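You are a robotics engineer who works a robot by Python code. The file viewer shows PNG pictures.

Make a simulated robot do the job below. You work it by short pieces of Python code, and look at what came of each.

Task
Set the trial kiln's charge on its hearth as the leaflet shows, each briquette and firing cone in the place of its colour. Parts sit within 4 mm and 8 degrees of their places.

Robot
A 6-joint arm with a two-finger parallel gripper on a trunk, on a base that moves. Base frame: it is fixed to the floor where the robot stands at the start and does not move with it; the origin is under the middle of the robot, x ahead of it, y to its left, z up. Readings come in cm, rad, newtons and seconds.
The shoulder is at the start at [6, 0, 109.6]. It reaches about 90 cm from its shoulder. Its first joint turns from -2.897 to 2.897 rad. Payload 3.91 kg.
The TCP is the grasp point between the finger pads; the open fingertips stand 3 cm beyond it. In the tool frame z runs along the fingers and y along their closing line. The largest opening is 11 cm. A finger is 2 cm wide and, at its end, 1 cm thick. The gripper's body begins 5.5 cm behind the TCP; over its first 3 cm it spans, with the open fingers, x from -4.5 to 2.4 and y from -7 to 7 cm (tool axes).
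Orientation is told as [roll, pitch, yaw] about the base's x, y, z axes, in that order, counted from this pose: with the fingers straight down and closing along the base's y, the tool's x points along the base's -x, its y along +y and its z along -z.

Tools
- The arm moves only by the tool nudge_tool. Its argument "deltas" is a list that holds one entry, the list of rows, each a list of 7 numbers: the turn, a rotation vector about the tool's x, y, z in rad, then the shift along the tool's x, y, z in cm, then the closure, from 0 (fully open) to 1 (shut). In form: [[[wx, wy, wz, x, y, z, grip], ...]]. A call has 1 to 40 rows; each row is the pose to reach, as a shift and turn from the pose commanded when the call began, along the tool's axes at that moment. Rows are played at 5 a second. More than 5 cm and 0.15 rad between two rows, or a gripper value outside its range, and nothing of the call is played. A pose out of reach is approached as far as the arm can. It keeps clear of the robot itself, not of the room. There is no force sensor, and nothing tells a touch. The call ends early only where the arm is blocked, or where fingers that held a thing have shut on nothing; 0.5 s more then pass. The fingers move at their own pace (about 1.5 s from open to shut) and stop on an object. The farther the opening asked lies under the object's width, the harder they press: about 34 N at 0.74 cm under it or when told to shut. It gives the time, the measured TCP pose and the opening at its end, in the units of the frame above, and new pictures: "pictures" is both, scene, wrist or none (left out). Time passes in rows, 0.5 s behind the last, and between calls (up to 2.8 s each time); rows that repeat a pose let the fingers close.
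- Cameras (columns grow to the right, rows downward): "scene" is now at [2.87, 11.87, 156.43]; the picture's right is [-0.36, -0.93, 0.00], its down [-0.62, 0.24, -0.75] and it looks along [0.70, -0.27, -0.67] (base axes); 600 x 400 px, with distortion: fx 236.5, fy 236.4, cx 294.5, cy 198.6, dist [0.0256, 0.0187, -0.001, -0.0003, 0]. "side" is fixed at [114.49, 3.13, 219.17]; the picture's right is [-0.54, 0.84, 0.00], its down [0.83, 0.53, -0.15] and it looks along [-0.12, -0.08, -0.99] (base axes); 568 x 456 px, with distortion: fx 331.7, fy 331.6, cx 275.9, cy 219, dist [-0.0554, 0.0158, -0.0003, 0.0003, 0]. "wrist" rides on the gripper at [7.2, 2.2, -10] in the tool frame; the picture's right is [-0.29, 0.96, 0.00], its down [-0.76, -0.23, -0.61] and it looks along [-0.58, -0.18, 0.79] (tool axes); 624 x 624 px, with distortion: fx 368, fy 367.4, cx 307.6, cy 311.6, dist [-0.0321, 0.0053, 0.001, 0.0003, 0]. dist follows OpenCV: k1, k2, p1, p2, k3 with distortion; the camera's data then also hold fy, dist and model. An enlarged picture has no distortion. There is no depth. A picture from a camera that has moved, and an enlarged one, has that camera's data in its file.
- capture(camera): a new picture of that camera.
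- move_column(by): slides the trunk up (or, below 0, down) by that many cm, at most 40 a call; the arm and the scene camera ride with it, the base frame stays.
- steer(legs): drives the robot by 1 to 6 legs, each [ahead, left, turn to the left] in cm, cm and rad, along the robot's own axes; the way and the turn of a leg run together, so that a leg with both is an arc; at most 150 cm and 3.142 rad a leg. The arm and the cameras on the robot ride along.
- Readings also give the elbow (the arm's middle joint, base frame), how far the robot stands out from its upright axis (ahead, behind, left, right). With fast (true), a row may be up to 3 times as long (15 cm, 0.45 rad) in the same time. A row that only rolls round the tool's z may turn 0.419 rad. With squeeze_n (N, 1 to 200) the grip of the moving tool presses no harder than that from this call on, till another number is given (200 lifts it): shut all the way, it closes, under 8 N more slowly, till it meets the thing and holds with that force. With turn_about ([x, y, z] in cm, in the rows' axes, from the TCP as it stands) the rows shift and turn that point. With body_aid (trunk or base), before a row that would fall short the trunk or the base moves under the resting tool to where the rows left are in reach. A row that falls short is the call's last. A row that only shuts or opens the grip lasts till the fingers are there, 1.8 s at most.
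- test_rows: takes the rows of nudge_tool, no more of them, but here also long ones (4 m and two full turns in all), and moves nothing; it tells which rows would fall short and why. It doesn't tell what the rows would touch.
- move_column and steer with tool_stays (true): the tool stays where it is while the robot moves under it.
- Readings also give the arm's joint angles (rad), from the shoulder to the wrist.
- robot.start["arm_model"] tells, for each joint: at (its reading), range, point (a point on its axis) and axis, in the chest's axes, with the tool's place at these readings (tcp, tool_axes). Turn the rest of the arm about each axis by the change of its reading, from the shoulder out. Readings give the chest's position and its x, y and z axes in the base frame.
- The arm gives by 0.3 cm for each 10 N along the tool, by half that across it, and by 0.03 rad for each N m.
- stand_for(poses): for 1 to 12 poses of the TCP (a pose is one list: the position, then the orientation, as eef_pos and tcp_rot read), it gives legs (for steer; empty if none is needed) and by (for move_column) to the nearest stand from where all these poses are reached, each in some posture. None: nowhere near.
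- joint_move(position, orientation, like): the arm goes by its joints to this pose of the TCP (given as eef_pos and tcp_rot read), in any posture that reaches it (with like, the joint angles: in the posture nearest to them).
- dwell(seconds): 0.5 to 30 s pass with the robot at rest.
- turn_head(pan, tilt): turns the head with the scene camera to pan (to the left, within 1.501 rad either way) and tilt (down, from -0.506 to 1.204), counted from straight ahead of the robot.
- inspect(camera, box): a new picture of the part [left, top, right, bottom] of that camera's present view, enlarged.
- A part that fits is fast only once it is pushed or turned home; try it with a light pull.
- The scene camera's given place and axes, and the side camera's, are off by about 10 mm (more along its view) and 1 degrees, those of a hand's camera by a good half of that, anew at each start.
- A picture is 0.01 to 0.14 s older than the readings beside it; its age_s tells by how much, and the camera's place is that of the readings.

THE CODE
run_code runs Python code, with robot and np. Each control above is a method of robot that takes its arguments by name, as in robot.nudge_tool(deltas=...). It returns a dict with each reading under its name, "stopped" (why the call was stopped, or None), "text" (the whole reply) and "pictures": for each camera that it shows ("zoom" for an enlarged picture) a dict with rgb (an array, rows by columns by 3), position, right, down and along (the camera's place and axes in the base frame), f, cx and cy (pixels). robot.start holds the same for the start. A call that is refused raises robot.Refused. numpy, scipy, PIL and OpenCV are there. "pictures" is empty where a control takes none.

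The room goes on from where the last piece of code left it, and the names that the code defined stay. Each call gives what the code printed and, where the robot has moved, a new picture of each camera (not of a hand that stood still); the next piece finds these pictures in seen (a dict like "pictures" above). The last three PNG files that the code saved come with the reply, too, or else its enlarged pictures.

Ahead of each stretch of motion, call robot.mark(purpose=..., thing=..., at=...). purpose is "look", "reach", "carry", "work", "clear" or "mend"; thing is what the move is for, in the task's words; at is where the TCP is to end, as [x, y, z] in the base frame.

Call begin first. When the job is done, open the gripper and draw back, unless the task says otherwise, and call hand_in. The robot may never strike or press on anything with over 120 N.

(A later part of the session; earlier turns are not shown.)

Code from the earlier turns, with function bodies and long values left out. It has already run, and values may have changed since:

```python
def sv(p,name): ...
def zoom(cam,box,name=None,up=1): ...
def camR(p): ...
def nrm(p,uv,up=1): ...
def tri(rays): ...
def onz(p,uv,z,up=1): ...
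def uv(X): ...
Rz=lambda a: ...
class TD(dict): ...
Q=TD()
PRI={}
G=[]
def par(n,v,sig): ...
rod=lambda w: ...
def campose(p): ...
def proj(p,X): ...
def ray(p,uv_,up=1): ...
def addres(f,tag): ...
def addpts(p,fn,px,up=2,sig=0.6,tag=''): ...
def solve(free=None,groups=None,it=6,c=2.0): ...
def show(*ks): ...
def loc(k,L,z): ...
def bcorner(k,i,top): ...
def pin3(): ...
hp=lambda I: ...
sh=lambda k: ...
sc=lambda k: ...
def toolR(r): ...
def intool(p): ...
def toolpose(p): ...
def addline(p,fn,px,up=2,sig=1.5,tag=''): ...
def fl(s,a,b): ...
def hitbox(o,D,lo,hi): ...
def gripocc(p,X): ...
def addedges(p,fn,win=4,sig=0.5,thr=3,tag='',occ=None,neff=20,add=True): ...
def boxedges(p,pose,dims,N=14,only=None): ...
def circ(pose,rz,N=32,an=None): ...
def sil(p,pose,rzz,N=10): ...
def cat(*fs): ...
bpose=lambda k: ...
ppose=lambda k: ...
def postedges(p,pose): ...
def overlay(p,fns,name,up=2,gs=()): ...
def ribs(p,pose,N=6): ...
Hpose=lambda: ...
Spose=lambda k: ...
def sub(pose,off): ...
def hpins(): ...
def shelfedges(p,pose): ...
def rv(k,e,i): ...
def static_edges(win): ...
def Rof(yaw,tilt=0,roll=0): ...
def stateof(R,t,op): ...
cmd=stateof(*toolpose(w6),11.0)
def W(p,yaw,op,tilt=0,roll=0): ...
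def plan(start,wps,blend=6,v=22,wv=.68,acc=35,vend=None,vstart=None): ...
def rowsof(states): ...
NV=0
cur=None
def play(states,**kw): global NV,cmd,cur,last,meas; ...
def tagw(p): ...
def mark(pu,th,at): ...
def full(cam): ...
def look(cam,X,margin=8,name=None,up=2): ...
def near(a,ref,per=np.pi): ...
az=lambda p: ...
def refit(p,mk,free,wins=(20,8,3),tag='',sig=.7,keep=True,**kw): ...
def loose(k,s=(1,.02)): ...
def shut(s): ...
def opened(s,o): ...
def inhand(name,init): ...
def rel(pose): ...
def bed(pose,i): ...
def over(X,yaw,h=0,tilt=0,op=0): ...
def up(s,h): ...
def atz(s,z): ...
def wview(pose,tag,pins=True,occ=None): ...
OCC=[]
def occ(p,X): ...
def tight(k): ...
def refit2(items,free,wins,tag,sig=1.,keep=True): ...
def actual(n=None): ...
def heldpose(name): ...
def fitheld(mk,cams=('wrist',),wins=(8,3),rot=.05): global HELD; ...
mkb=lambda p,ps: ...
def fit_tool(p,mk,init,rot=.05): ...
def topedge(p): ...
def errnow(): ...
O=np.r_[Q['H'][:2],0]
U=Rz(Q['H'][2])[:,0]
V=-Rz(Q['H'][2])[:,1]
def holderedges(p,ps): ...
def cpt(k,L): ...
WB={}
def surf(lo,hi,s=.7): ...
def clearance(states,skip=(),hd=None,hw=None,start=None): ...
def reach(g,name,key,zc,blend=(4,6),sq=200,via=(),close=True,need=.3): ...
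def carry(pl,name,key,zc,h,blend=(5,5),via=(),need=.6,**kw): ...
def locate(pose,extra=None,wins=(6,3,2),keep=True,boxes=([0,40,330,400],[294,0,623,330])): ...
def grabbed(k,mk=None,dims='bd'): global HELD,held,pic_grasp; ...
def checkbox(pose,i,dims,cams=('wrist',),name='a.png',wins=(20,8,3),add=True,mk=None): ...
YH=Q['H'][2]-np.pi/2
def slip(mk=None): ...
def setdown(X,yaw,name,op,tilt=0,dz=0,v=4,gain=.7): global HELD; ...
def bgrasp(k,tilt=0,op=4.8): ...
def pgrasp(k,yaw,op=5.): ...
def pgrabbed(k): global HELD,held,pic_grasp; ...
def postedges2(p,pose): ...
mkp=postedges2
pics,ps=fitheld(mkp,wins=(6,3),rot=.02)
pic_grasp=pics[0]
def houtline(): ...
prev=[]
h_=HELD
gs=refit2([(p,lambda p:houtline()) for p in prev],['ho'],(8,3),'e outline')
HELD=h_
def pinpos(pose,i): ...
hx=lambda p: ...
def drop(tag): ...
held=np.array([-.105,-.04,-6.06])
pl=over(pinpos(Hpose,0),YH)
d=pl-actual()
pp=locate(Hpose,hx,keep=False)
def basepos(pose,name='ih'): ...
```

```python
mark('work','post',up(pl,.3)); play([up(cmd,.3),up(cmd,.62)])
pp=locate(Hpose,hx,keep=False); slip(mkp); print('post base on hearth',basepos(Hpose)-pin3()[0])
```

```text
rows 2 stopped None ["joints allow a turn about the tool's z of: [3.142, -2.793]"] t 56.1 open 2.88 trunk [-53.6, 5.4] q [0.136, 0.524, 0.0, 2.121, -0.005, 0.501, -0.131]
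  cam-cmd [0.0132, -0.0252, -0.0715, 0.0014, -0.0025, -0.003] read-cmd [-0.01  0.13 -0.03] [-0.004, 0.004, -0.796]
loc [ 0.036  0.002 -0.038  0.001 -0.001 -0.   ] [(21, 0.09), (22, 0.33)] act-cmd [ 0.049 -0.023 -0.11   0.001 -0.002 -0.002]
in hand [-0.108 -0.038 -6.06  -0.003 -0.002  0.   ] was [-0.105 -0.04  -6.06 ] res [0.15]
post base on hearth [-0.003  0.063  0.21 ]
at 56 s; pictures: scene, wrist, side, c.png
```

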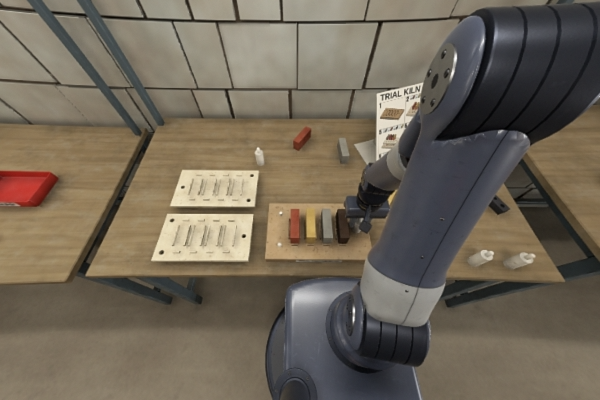

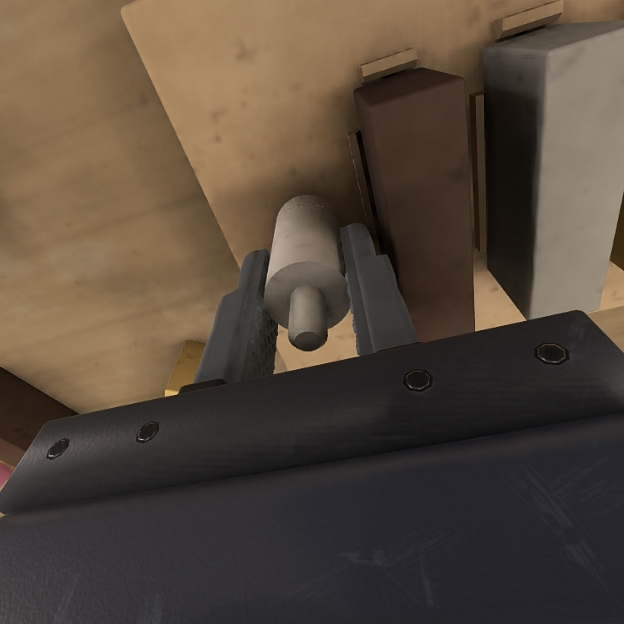

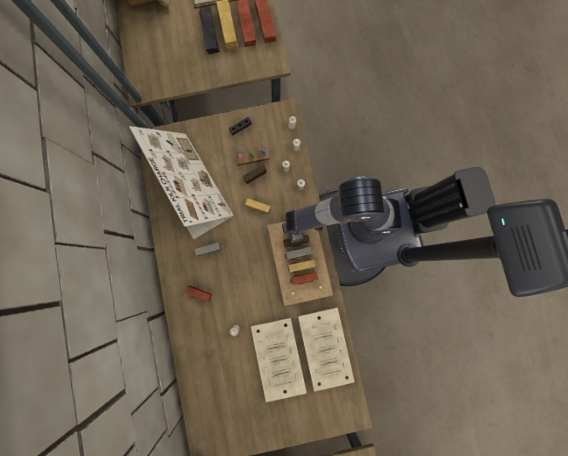

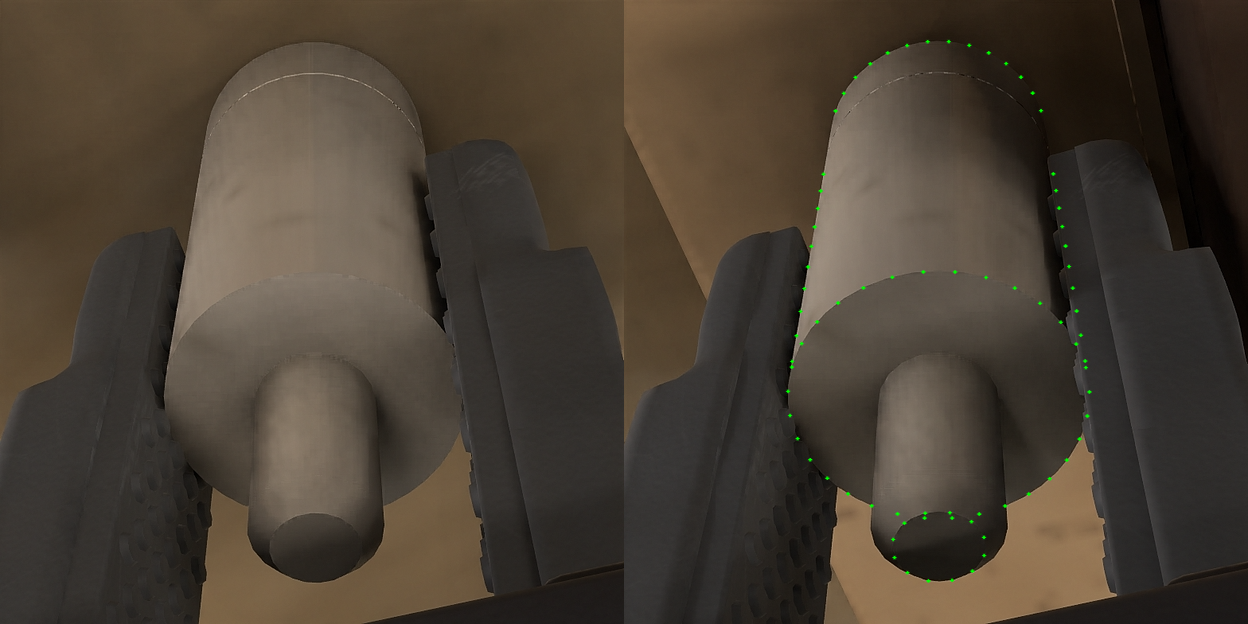

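```python
mark('work','post',pl); play([up(cmd,-.25),up(cmd,-.47)+np.r_[V*.03,0,0,0,0]])
mark('clear','post',pl); play([opened(cmd,3.8)]); HELD=None
def placedpost(k,X):
    WB[k]=(Rz(YH),X,np.array([2.9,2.9,6.15])); WB[k+'pin']=(Rz(YH),X,np.array([1.2,1.2,8.3])); OCC.extend([WB[k],WB[k+'pin']])
def checkpost(X,cams=('wrist',),name='a.png',wins=(10,5,3)):
    oc=list(OCC); OCC[:]=[o for o in OCC if np.linalg.norm(o[1]-X)>1]; R=Rz(Q['H'][2])
    par('ck',[0]*6,[.3,.3,.3,.02,.02,.001]); ps=lambda:(R@rod(Q['ck'][3:]),X+R@Q['ck'][:3])
    pics=[look(c,mkp(cur,ps)()[0],15 if c=='wrist' else 4) for c in cams]
    gs=refit2([(p,lambda p:mkp(p,ps)) for p in pics],['ck'],wins,'t',keep=False)
    print('post',Q['ck'].round(3),[float(np.median(np.abs(g['f']())).round(2)) for g in gs]); overlay(pics[0],[mkp(pics[0],ps)],name,1.3); OCC[:]=oc
placedpost('p5',pinpos(Hpose,0)); pp=locate(Hpose,hx,keep=False); checkpost(pinpos(Hpose,0))
reach(pgrasp('p4',YH-.45),'post','p4',cmd[2]+8.5,blend=(3.5,5),need=.15); pgrabbed('p4')
```

```text
rows 2 stopped None ["joints allow a turn about the tool's z of: [3.142, -2.793]"] t 56.7 open 2.88 trunk [-53.6, 5.4] q [0.136, 0.532, 0.0, 2.121, -0.003, 0.49, -0.133]
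  cam-cmd [0.0559, 0.0396, 0.2146, 0.0033, 0.0006, -0.0003] read-cmd [0.06 0.11 0.05] [-0.001, 0.002, -0.795]
rows 1 stopped None ["joints allow a turn about the tool's z of: [3.142, -2.793]"] t 57.3 open 3.8 trunk [-53.6, 5.4] q [0.138, 0.541, 0.0, 2.119, -0.003, 0.487, -0.134]
  cam-cmd [-0.101, -0.166, -0.0911, 0.0011, -0.0039, -0.0032] read-cmd [-0.08 -0.08 -0.02] [-0.001, 0.005, -0.796]
loc [ 0.125  0.147 -0.063  0.001 -0.001  0.   ] [(23, 0.08), (22, 0.33)] act-cmd [ 0.024 -0.019 -0.154  0.001 -0.004 -0.002]
post [ 0.044  0.078 -0.054  0.001  0.001 -0.   ] [0.14]
clear [(('hand', 'brown2'), (0.39, 0.1)), (('hand', 'p5'), (0.42, 0.0)), (('hand', 'p4'), (0.72, 0.79)), (('hand', 'p5pin'), (1.27, 0.0))]
rows 13 stopped None ["joints allow a turn about the tool's z of: [3.316, -2.618]"] t 61.4 open 2.91 trunk [-53.6, 5.4] q [0.787, 0.653, 0.0, 2.068, -0.002, 0.422, -0.333]
  cam-cmd [0.0791, -0.1273, 0.1196, -0.0008, -0.0017, 0.001] read-cmd [0.1  0.04 0.15] [0.0, 0.003, -1.247]
in hand [-0.05  -0.026 -6.042  0.    -0.001  0.   ] was [-0.136  0.    -6.12 ] res [0.17]
at 61 s; pictures: scene, wrist, side, a.png, b.png
```

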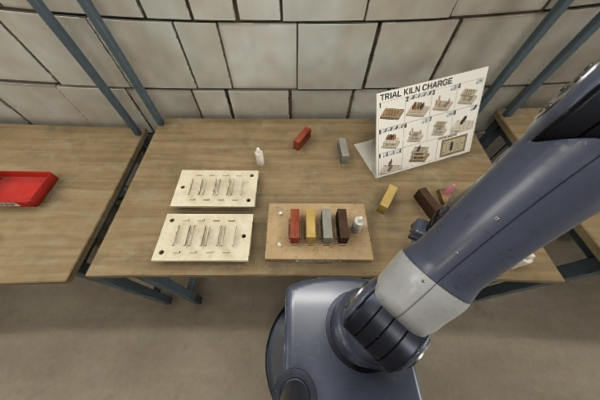

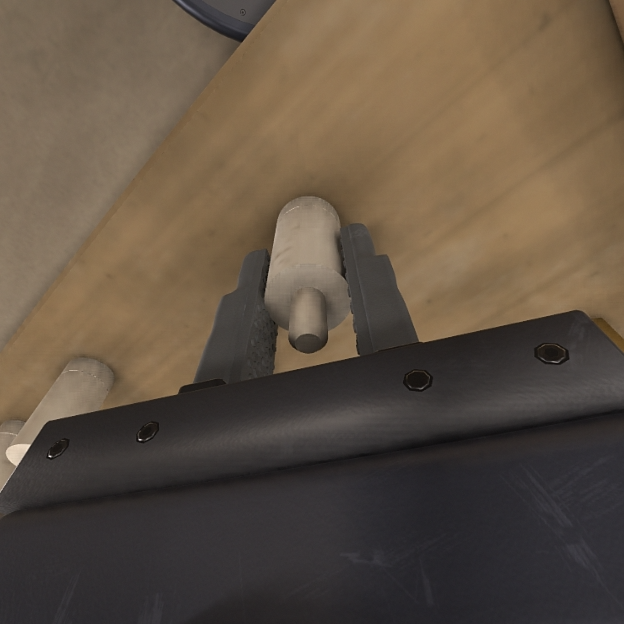

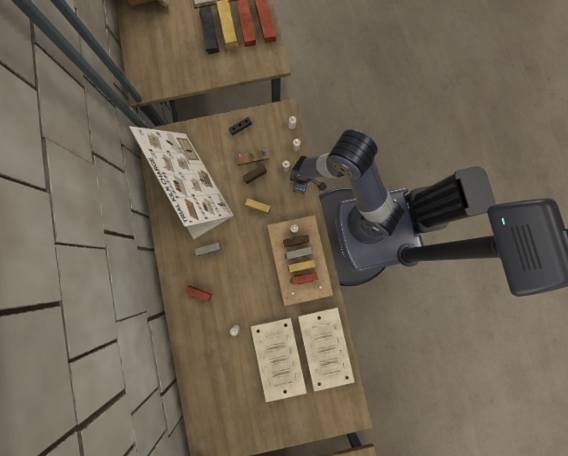

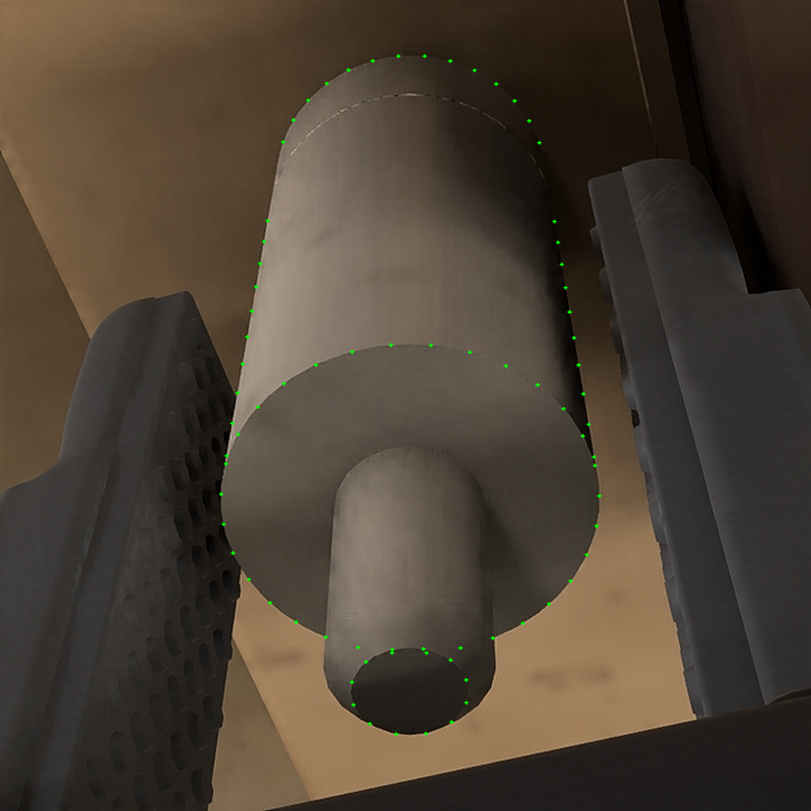

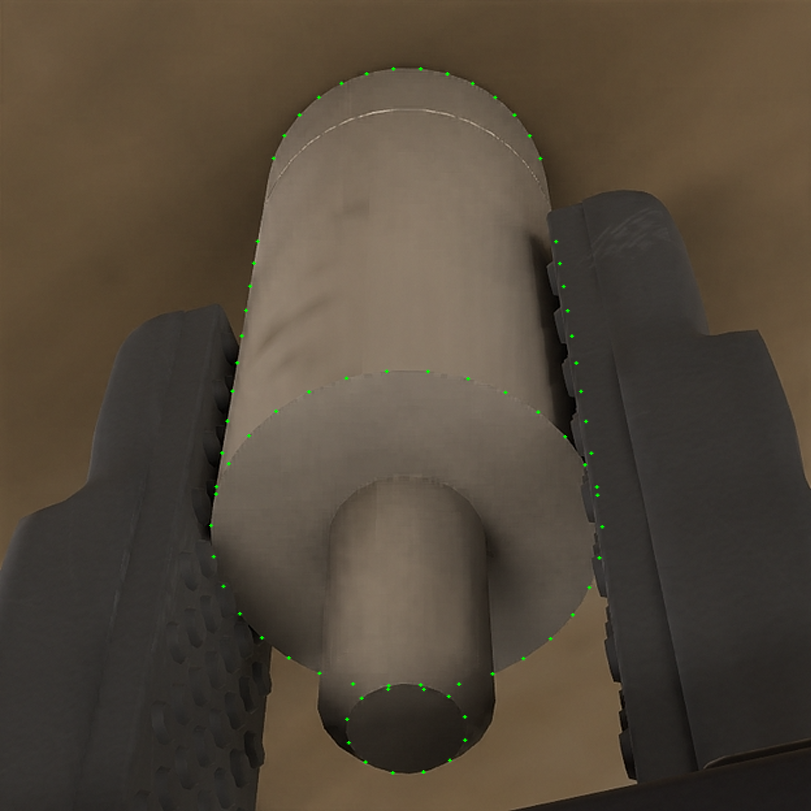

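```python
def T(u,v,z): return O+U*u+V*v+[0,0,z]
held[2]-=.03
pl=over(pinpos(Hpose,1),YH); zc_=cmd[2]+13.5
carry(pl,'post','p4',zc_,1.8,blend=(8,8,5),via=[W(T(-9,-3.5,zc_),YH-.2,0)])
hx=lambda p:cat(hpins(),houtline(),shelfedges(p,Spose('S1')))
pp=locate(Hpose,hx,keep=False); print(slip(mkp)); print('post base',basepos(Hpose)-pin3()[1])
overlay(pp[0],[ribs(pp[0],Hpose),hx(pp[0])],'a.png',1.3);overlay(pp[1],[ribs(pp[1],Hpose),hx(pp[1])],'b.png',1.3);
```

```text
clear [(('part', 'hpin1'), (0.86, 0.99)), (('hand', 'red1'), (0.93, 0.99)), (('part', 'H'), (1.8, 0.99)), (('part', 'red1'), (1.84, 0.99))]
rows 17 stopped None ["joints allow a turn about the tool's z of: [2.269, -3.665]"] t 66.0 open 2.91 trunk [-53.6, 5.4] q [-0.724, 0.499, 0.0, 2.059, -0.005, 0.579, 0.731]
  cam-cmd [-0.0285, -0.061, -0.0088, -0.0007, 0.0043, -0.0007] read-cmd [-0.03  0.08  0.17] [-0.002, -0.004, -0.798]
loc [ 0.018  0.019  0.111  0.002 -0.002  0.001] [(25, 0.23), (46, 0.73), (26, 0.17)] act-cmd [-0.011 -0.042  0.102  0.     0.005  0.002]
in hand [-0.036 -0.024 -6.041  0.    -0.001 -0.   ] was [-0.05  -0.026 -6.072] res [0.17]
0.03042283063919715
post base [-0.022 -0.064  1.932]
at 66 s; pictures: scene, wrist, side, c.png, a.png, b.png
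```

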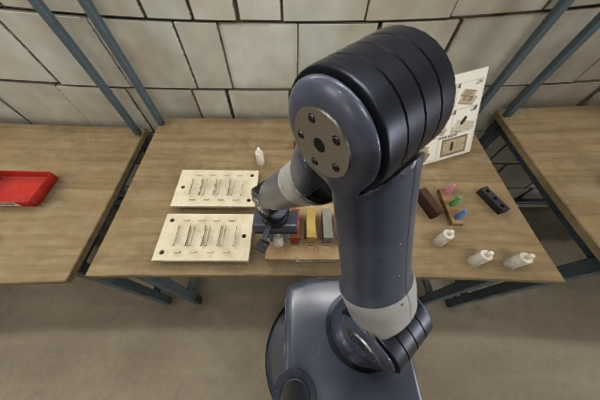

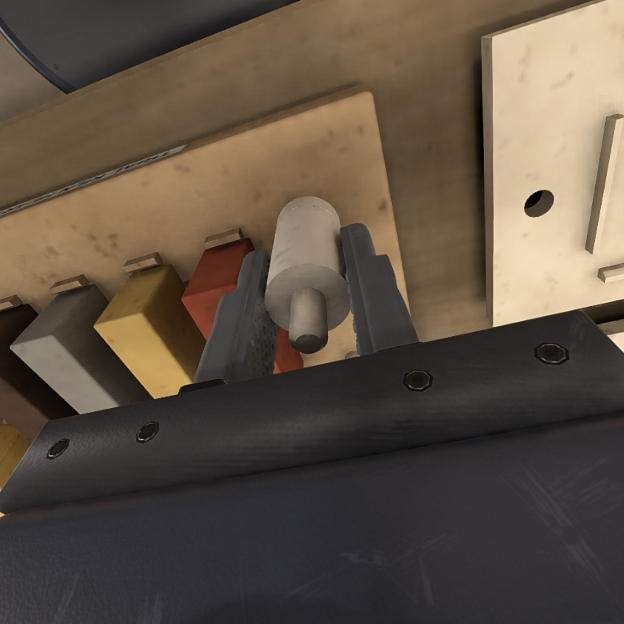

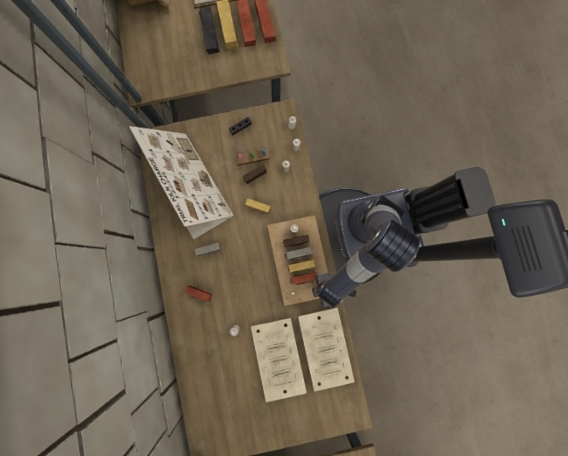

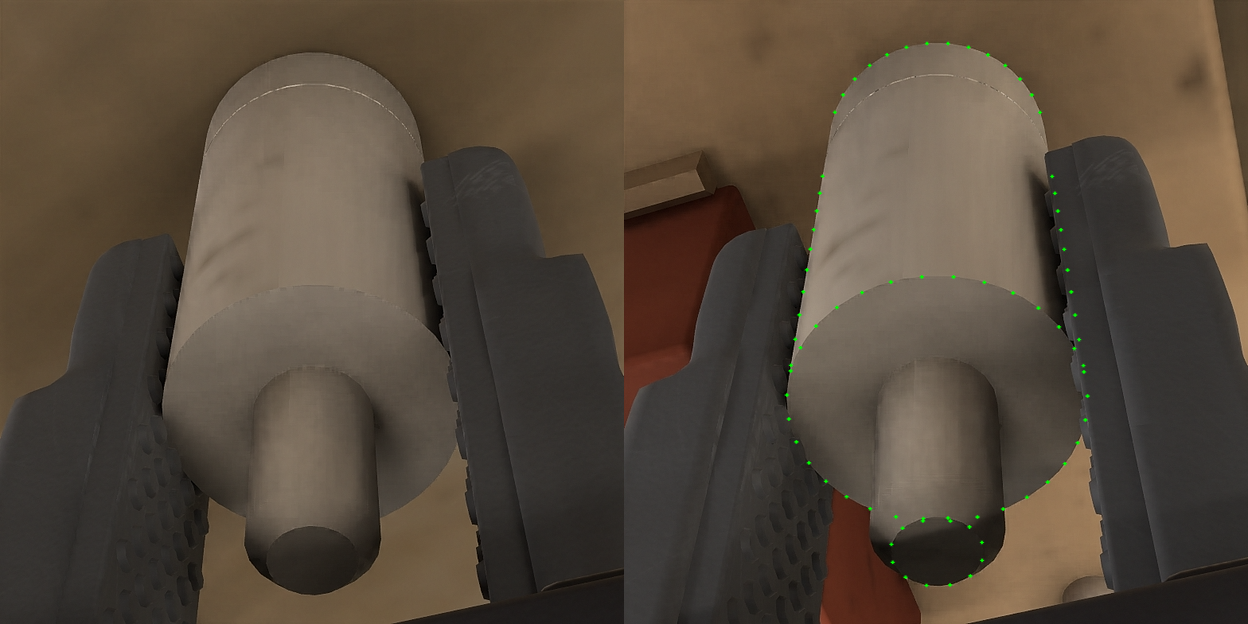

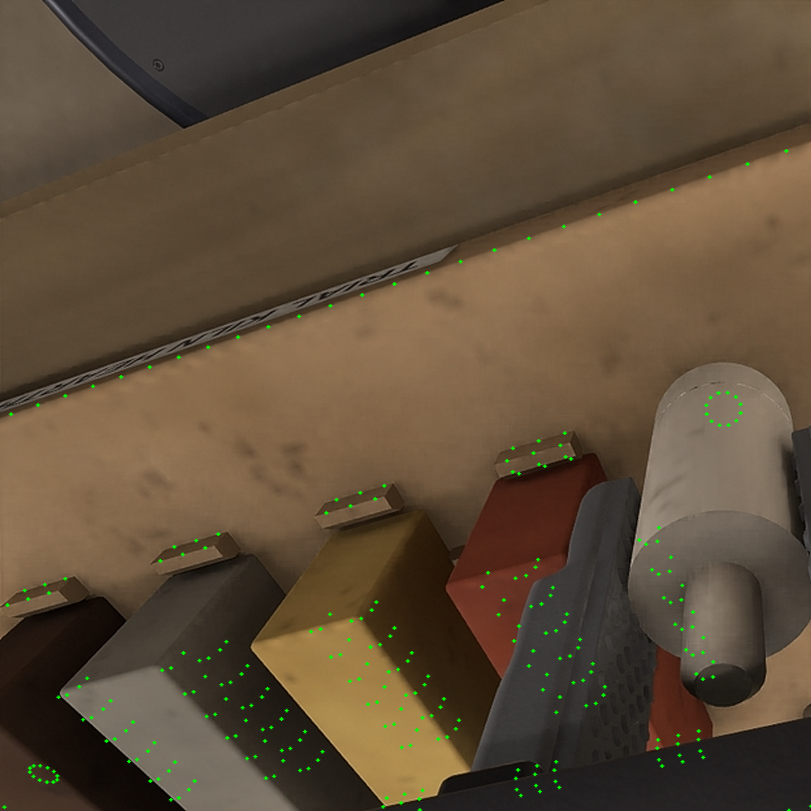

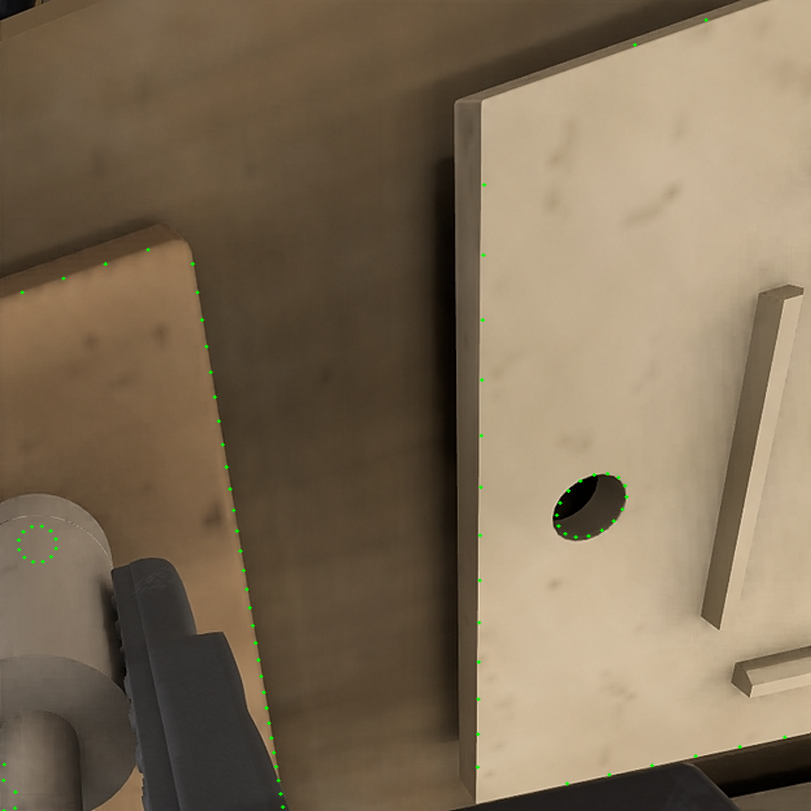

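```python
Xc=onz(pp[1],(482,99),Spose('S1')()[1][2],1.3); print('shelf thickness',Xc[2]-tri([ray(pp[1],(454.5,102),1.3),(Xc,np.array([0,0,1.]))])[0][2])
held=Q['ih'][:3].copy()
setdown(pinpos(Hpose,1),YH,'post',3.8,dz=-.1,v=3)
placedpost('p4',pinpos(Hpose,1)); pp=locate(Hpose,hx,keep=False); checkpost(pinpos(Hpose,1))
assert np.abs(Q['ck'][:3]).max()<.22
reach(pgrasp('p6',YH+.2),'post','p6',cmd[2]+8.5,blend=(3.5,5),need=.15); pgrabbed('p6')
```

```text
shelf thickness 1.1652435471240494
rows 4 stopped None ["joints allow a turn about the tool's z of: [2.269, -3.665]"] t 67.2 open 2.91 trunk [-53.6, 5.4] q [-0.724, 0.56, 0.0, 2.059, -0.007, 0.522, 0.731]
  cam-cmd [-0.0124, -0.0306, 0.0682, 0.0003, 0.0054, -0.0044] read-cmd [-0.03  0.02  0.22] [-0.005, -0.003, -0.795]
rows 1 stopped None ["joints allow a turn about the tool's z of: [2.269, -3.665]"] t 67.8 open 3.83 trunk [-53.6, 5.4] q [-0.724, 0.569, 0.0, 2.058, -0.007, 0.517, 0.731]
  cam-cmd [0.1337, -0.118, -0.1618, -0.0002, 0.0029, -0.0034] read-cmd [-0.   -0.12  0.01] [-0.006, -0.001, -0.795]
loc [-0.006 -0.002  0.183  0.002 -0.003  0.002] [(22, 0.22), (38, 1.01), (19, 0.18)] act-cmd [ 0.128 -0.12   0.021  0.002  0.003  0.   ]
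post [-0.001 -0.119  0.06  -0.001 -0.003 -0.   ] [0.18]
clear [(('hand', 'p4'), (0.4, 0.05)), (('hand', 'red1'), (0.49, 0.08)), (('hand', 'p6'), (0.56, 0.98)), (('hand', 'p4pin'), (1.24, 0.16))]
rows 17 stopped None ["joints allow a turn about the tool's z of: [2.618, -3.142]"] t 72.9 open 2.89 trunk [-53.6, 5.4] q [-0.463, 1.353, 0.0, 0.494, 0.002, 1.297, 0.26]
  cam-cmd [-0.1011, -0.088, 0.0211, 0.0019, -0.003, 0.0005] read-cmd [-0.12 -0.13  0.08] [-0.002, 0.002, -0.594]
in hand [ 0.074 -0.151 -5.728 -0.023 -0.059  0.   ] was [ 0.053  0.    -6.021] res [0.8]
at 73 s; pictures: scene, wrist, side, a.png, b.png
```

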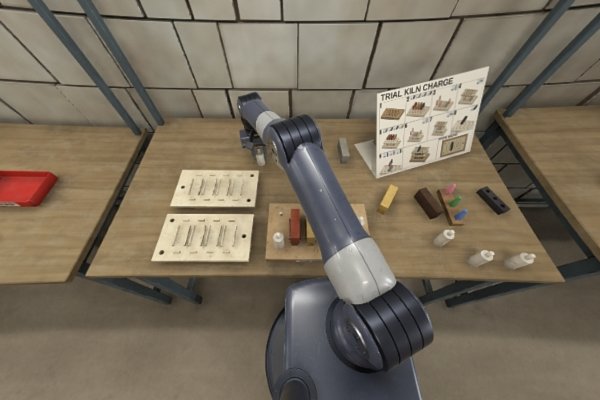

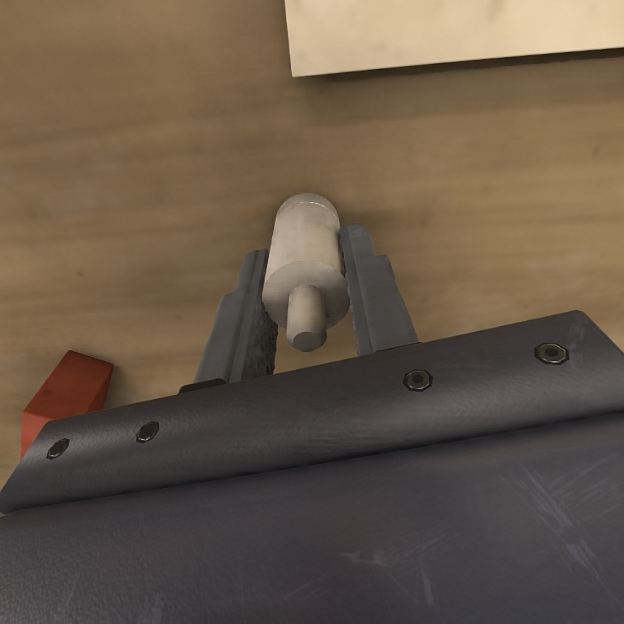

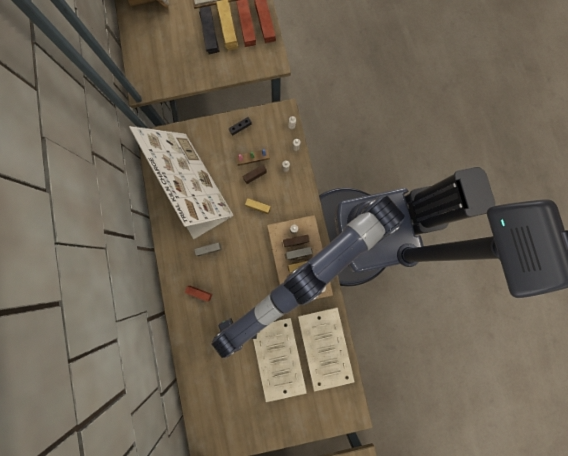

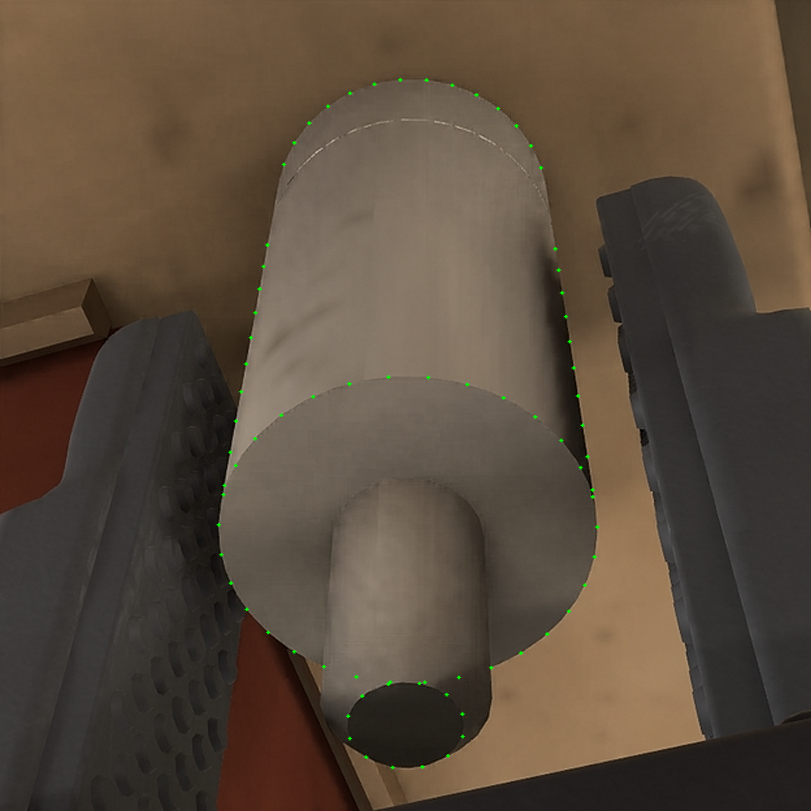

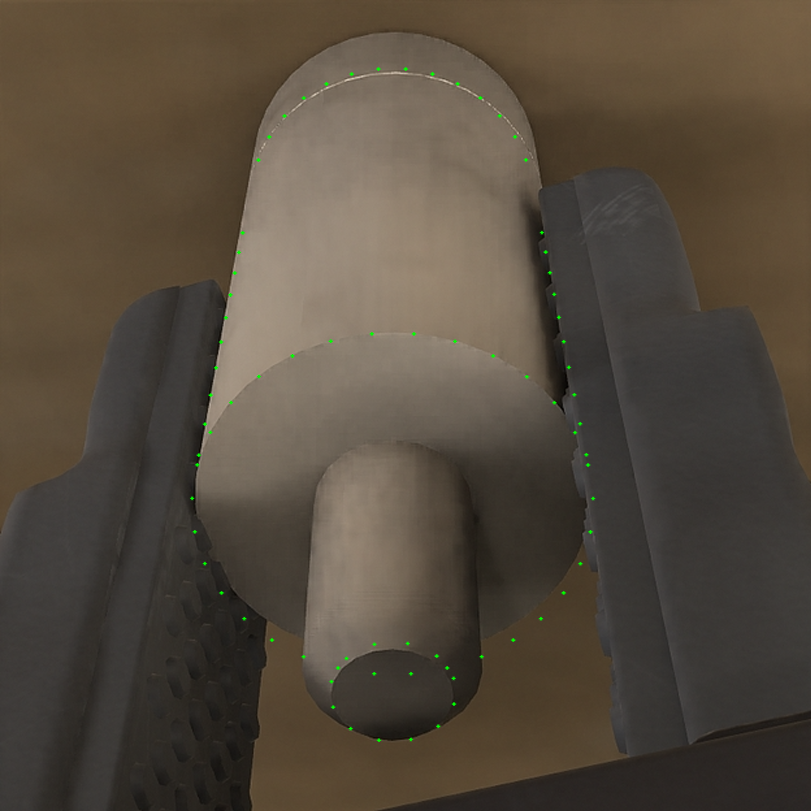

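```python
def pgrabbed(k):
    global held,HELD,pic_grasp
    held=rel(ppose(k)); held[1]=0; held[0]=(held[0]-.08)/2; HELD=np.array([3,3,6.15])
    pics,ps=fitheld(postedges,wins=(20,8,3),rot=.002); held=Q['ih'][:3].copy()
    pics,ps=fitheld(mkp,wins=(6,3),rot=.02); held=Q['ih'][:3].copy(); pic_grasp=pics[0]; overlay(pics[0],[mkp(pics[0],ps)],'b.png',1.3)
    assert np.abs(Q['ih'][3:]).max()<.015 and abs(held[1])<.08
pgrabbed('p6')
pl=over(pinpos(Hpose,2),YH)
carry(pl,'post','p6',pl[2]+5,1.8,blend=(5,3))
hx=lambda p:cat(hpins(),houtline())
pp=locate(Hpose,hx,keep=False); print(slip(mkp)); print('post base',basepos(Hpose)-pin3()[2])
overlay(pp[0],[ribs(pp[0],Hpose),hx(pp[0])],'a.png',1.3);overlay(pp[1],[ribs(pp[1],Hpose),hx(pp[1]),shelfedges(pp[1],Spose('S1'))],'b.png',1.3);
```

```text
in hand [-0.242 -0.022 -5.916  0.     0.    -0.   ] was [-0.014  0.    -6.021] res [0.18]
in hand [-0.236 -0.027 -5.916 -0.    -0.001  0.   ] was [-0.242 -0.022 -5.916] res [0.15]
clear [(('part', 'hpin2'), (0.86, 0.98)), (('hand', 'red1'), (0.92, 0.98)), (('part', 'H'), (1.8, 0.98)), (('part', 'red1'), (1.83, 0.96))]
rows 12 stopped None ["joints allow a turn about the tool's z of: [2.443, -3.491]"] t 75.9 open 2.89 trunk [-53.6, 5.4] q [-0.534, 0.653, 0.0, 1.761, 0.007, 0.726, 0.527]
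  cam-cmd [-0.025, 0.0902, 0.0939, 0.0017, -0.0029, 0.0043] read-cmd [-0.09  0.09  0.13] [0.002, 0.003, -0.795]
loc [ 0.03  -0.14  -0.099 -0.001 -0.    -0.   ] [(21, 0.08), (23, 0.11), (18, 0.15)] act-cmd [ 0.005 -0.05  -0.005  0.002 -0.002  0.004]
in hand [-0.236 -0.027 -5.924 -0.    -0.     0.   ] was [-0.236 -0.027 -5.916] res [0.19]
0.007247208610516864
post base [-0.008 -0.025  1.789]
at 76 s; pictures: scene, wrist, side, c.png, a.png, b.png
```

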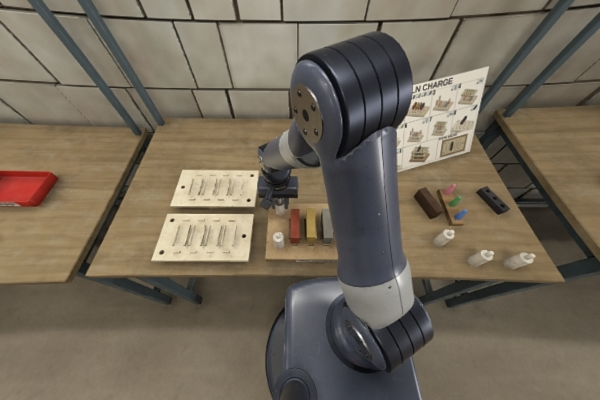

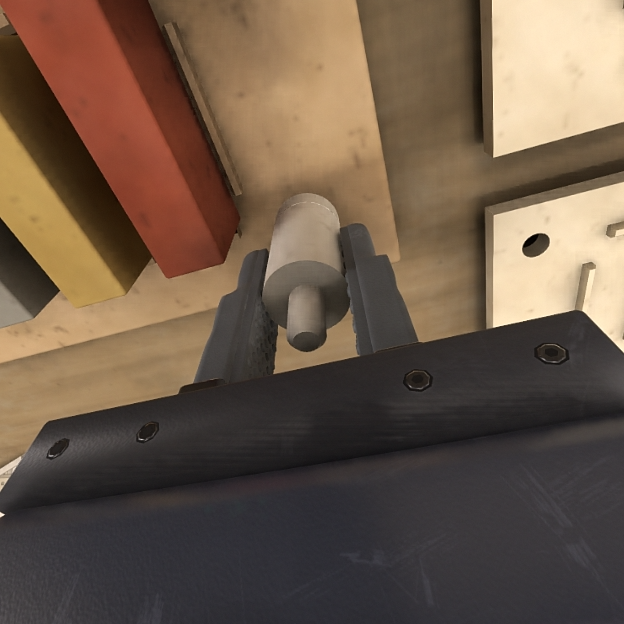

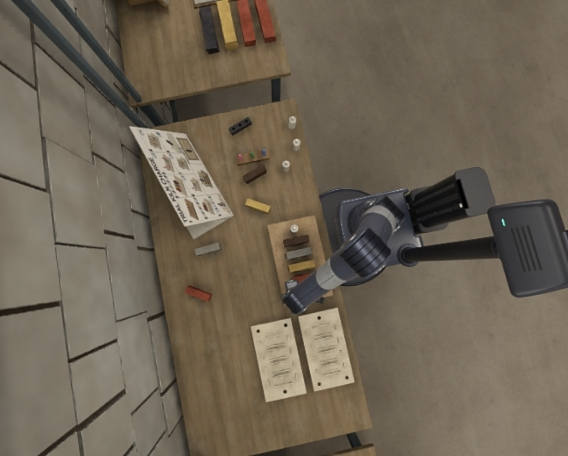

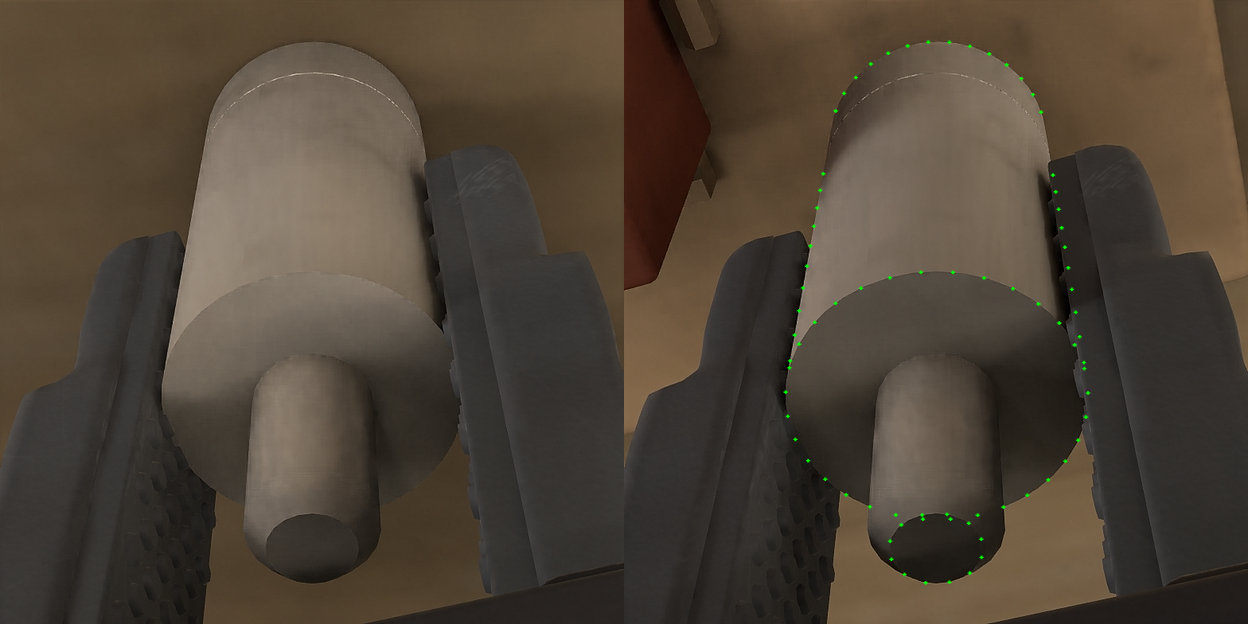

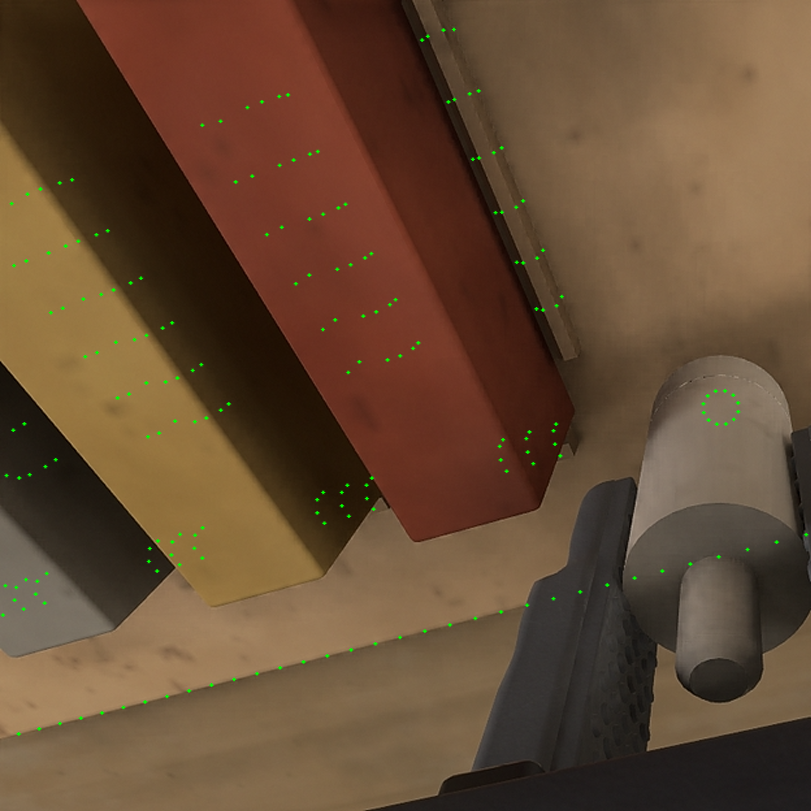

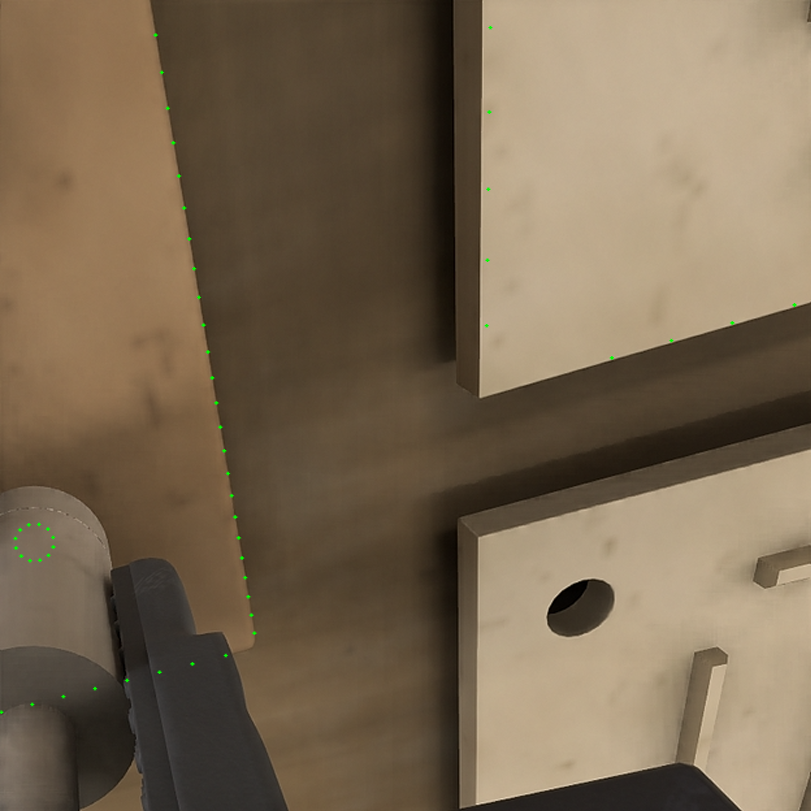

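```python
held=Q['ih'][:3].copy()
setdown(pinpos(Hpose,2),YH,'post',3.8,dz=-.1,v=3)
placedpost('p6',pinpos(Hpose,2)); pp=locate(Hpose,hx,keep=False); checkpost(pinpos(Hpose,2))
assert np.abs(Q['ck'][:3]).max()<.22
Q['sd'][2]=1.2; PRI['sd'][0][2]=1.2
R,t=Spose('S1')(); g=W(t+[0,0,3.05],Q['S1'][2],8.6); zc_=cmd[2]+8.5
st=plan(cmd,[atz(cmd,zc_),atz(g,zc_-1),up(g,2.0)],blend=[3.5,6],vend=(2,9)); assert clearance(st)>.15
mark('reach','shelf',g); play(st)
SB=([0,40,330,400],[294,0,623,330],[150,0,480,330])
pp=locate(Spose('S1'),lambda p:shelfedges(p,Spose('S1')),wins=(10,6,3,2),keep=False,boxes=SB)
overlay(pp[0],[ribs(pp[0],Spose('S1')),shelfedges(pp[0],Spose('S1'))],'b.png',1.5);overlay(pp[1],[ribs(pp[1],Spose('S1')),shelfedges(pp[1],Spose('S1'))],'c.png',1.5);
```

```text
rows 4 stopped None ["joints allow a turn about the tool's z of: [2.443, -3.491]"] t 77.1 open 2.89 trunk [-53.6, 5.4] q [-0.534, 0.7, 0.0, 1.763, 0.007, 0.677, 0.527]
  cam-cmd [-0.0373, -0.0064, 0.1477, 0.001, -0.0031, 0.0056] read-cmd [-0.05  0.04  0.25] [0.002, 0.003, -0.795]
rows 1 stopped None ["joints allow a turn about the tool's z of: [2.443, -3.491]"] t 77.9 open 3.79 trunk [-53.6, 5.4] q [-0.539, 0.703, 0.0, 1.759, -0.005, 0.684, 0.543]
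  cam-cmd [-0.074, 0.1326, 0.0485, 0.0023, -0.0044, -0.0036] read-cmd [-0.03  0.09  0.24] [-0.009, 0.004, -0.794]
loc [ 0.09  -0.153  0.094 -0.001 -0.     0.   ] [(18, 0.07), (18, 0.05), (7, 0.27)] act-cmd [ 0.016 -0.02   0.142  0.002 -0.004 -0.004]
post [-0.013  0.025  0.067  0.001  0.    -0.   ] [0.16]
clear [(('hand', 'p6'), (0.4, 0.0)), (('hand', 'red1'), (0.48, 0.07)), (('hand', 'p6pin'), (1.21, 0.14)), (('hand', 'S1'), (1.38, 0.99))]
rows 18 stopped None ["joints allow a turn about the tool's z of: [3.491, -2.443]"] t 82.0 open 8.46 trunk [-53.6, 5.4] q [-1.035, 0.918, 0.0, 1.335, 0.005, 0.887, -0.532]
  cam-cmd [0.0213, -0.0559, 0.026, -0.006, 0.0001, 0.0021] read-cmd [-0.09  0.05  0.1 ] [0.004, -0.002, 0.768]
loc [-0.003 -0.051  0.114 -0.     0.    -0.   ] [(12, 0.3), (8, 0.36), (113, 0.19), (74, 0.21), (135, 0.25)] act-cmd [ 0.018 -0.106  0.14  -0.006 -0.     0.002]
at 82 s; pictures: scene, wrist, side, a.png, b.png, c.png
```

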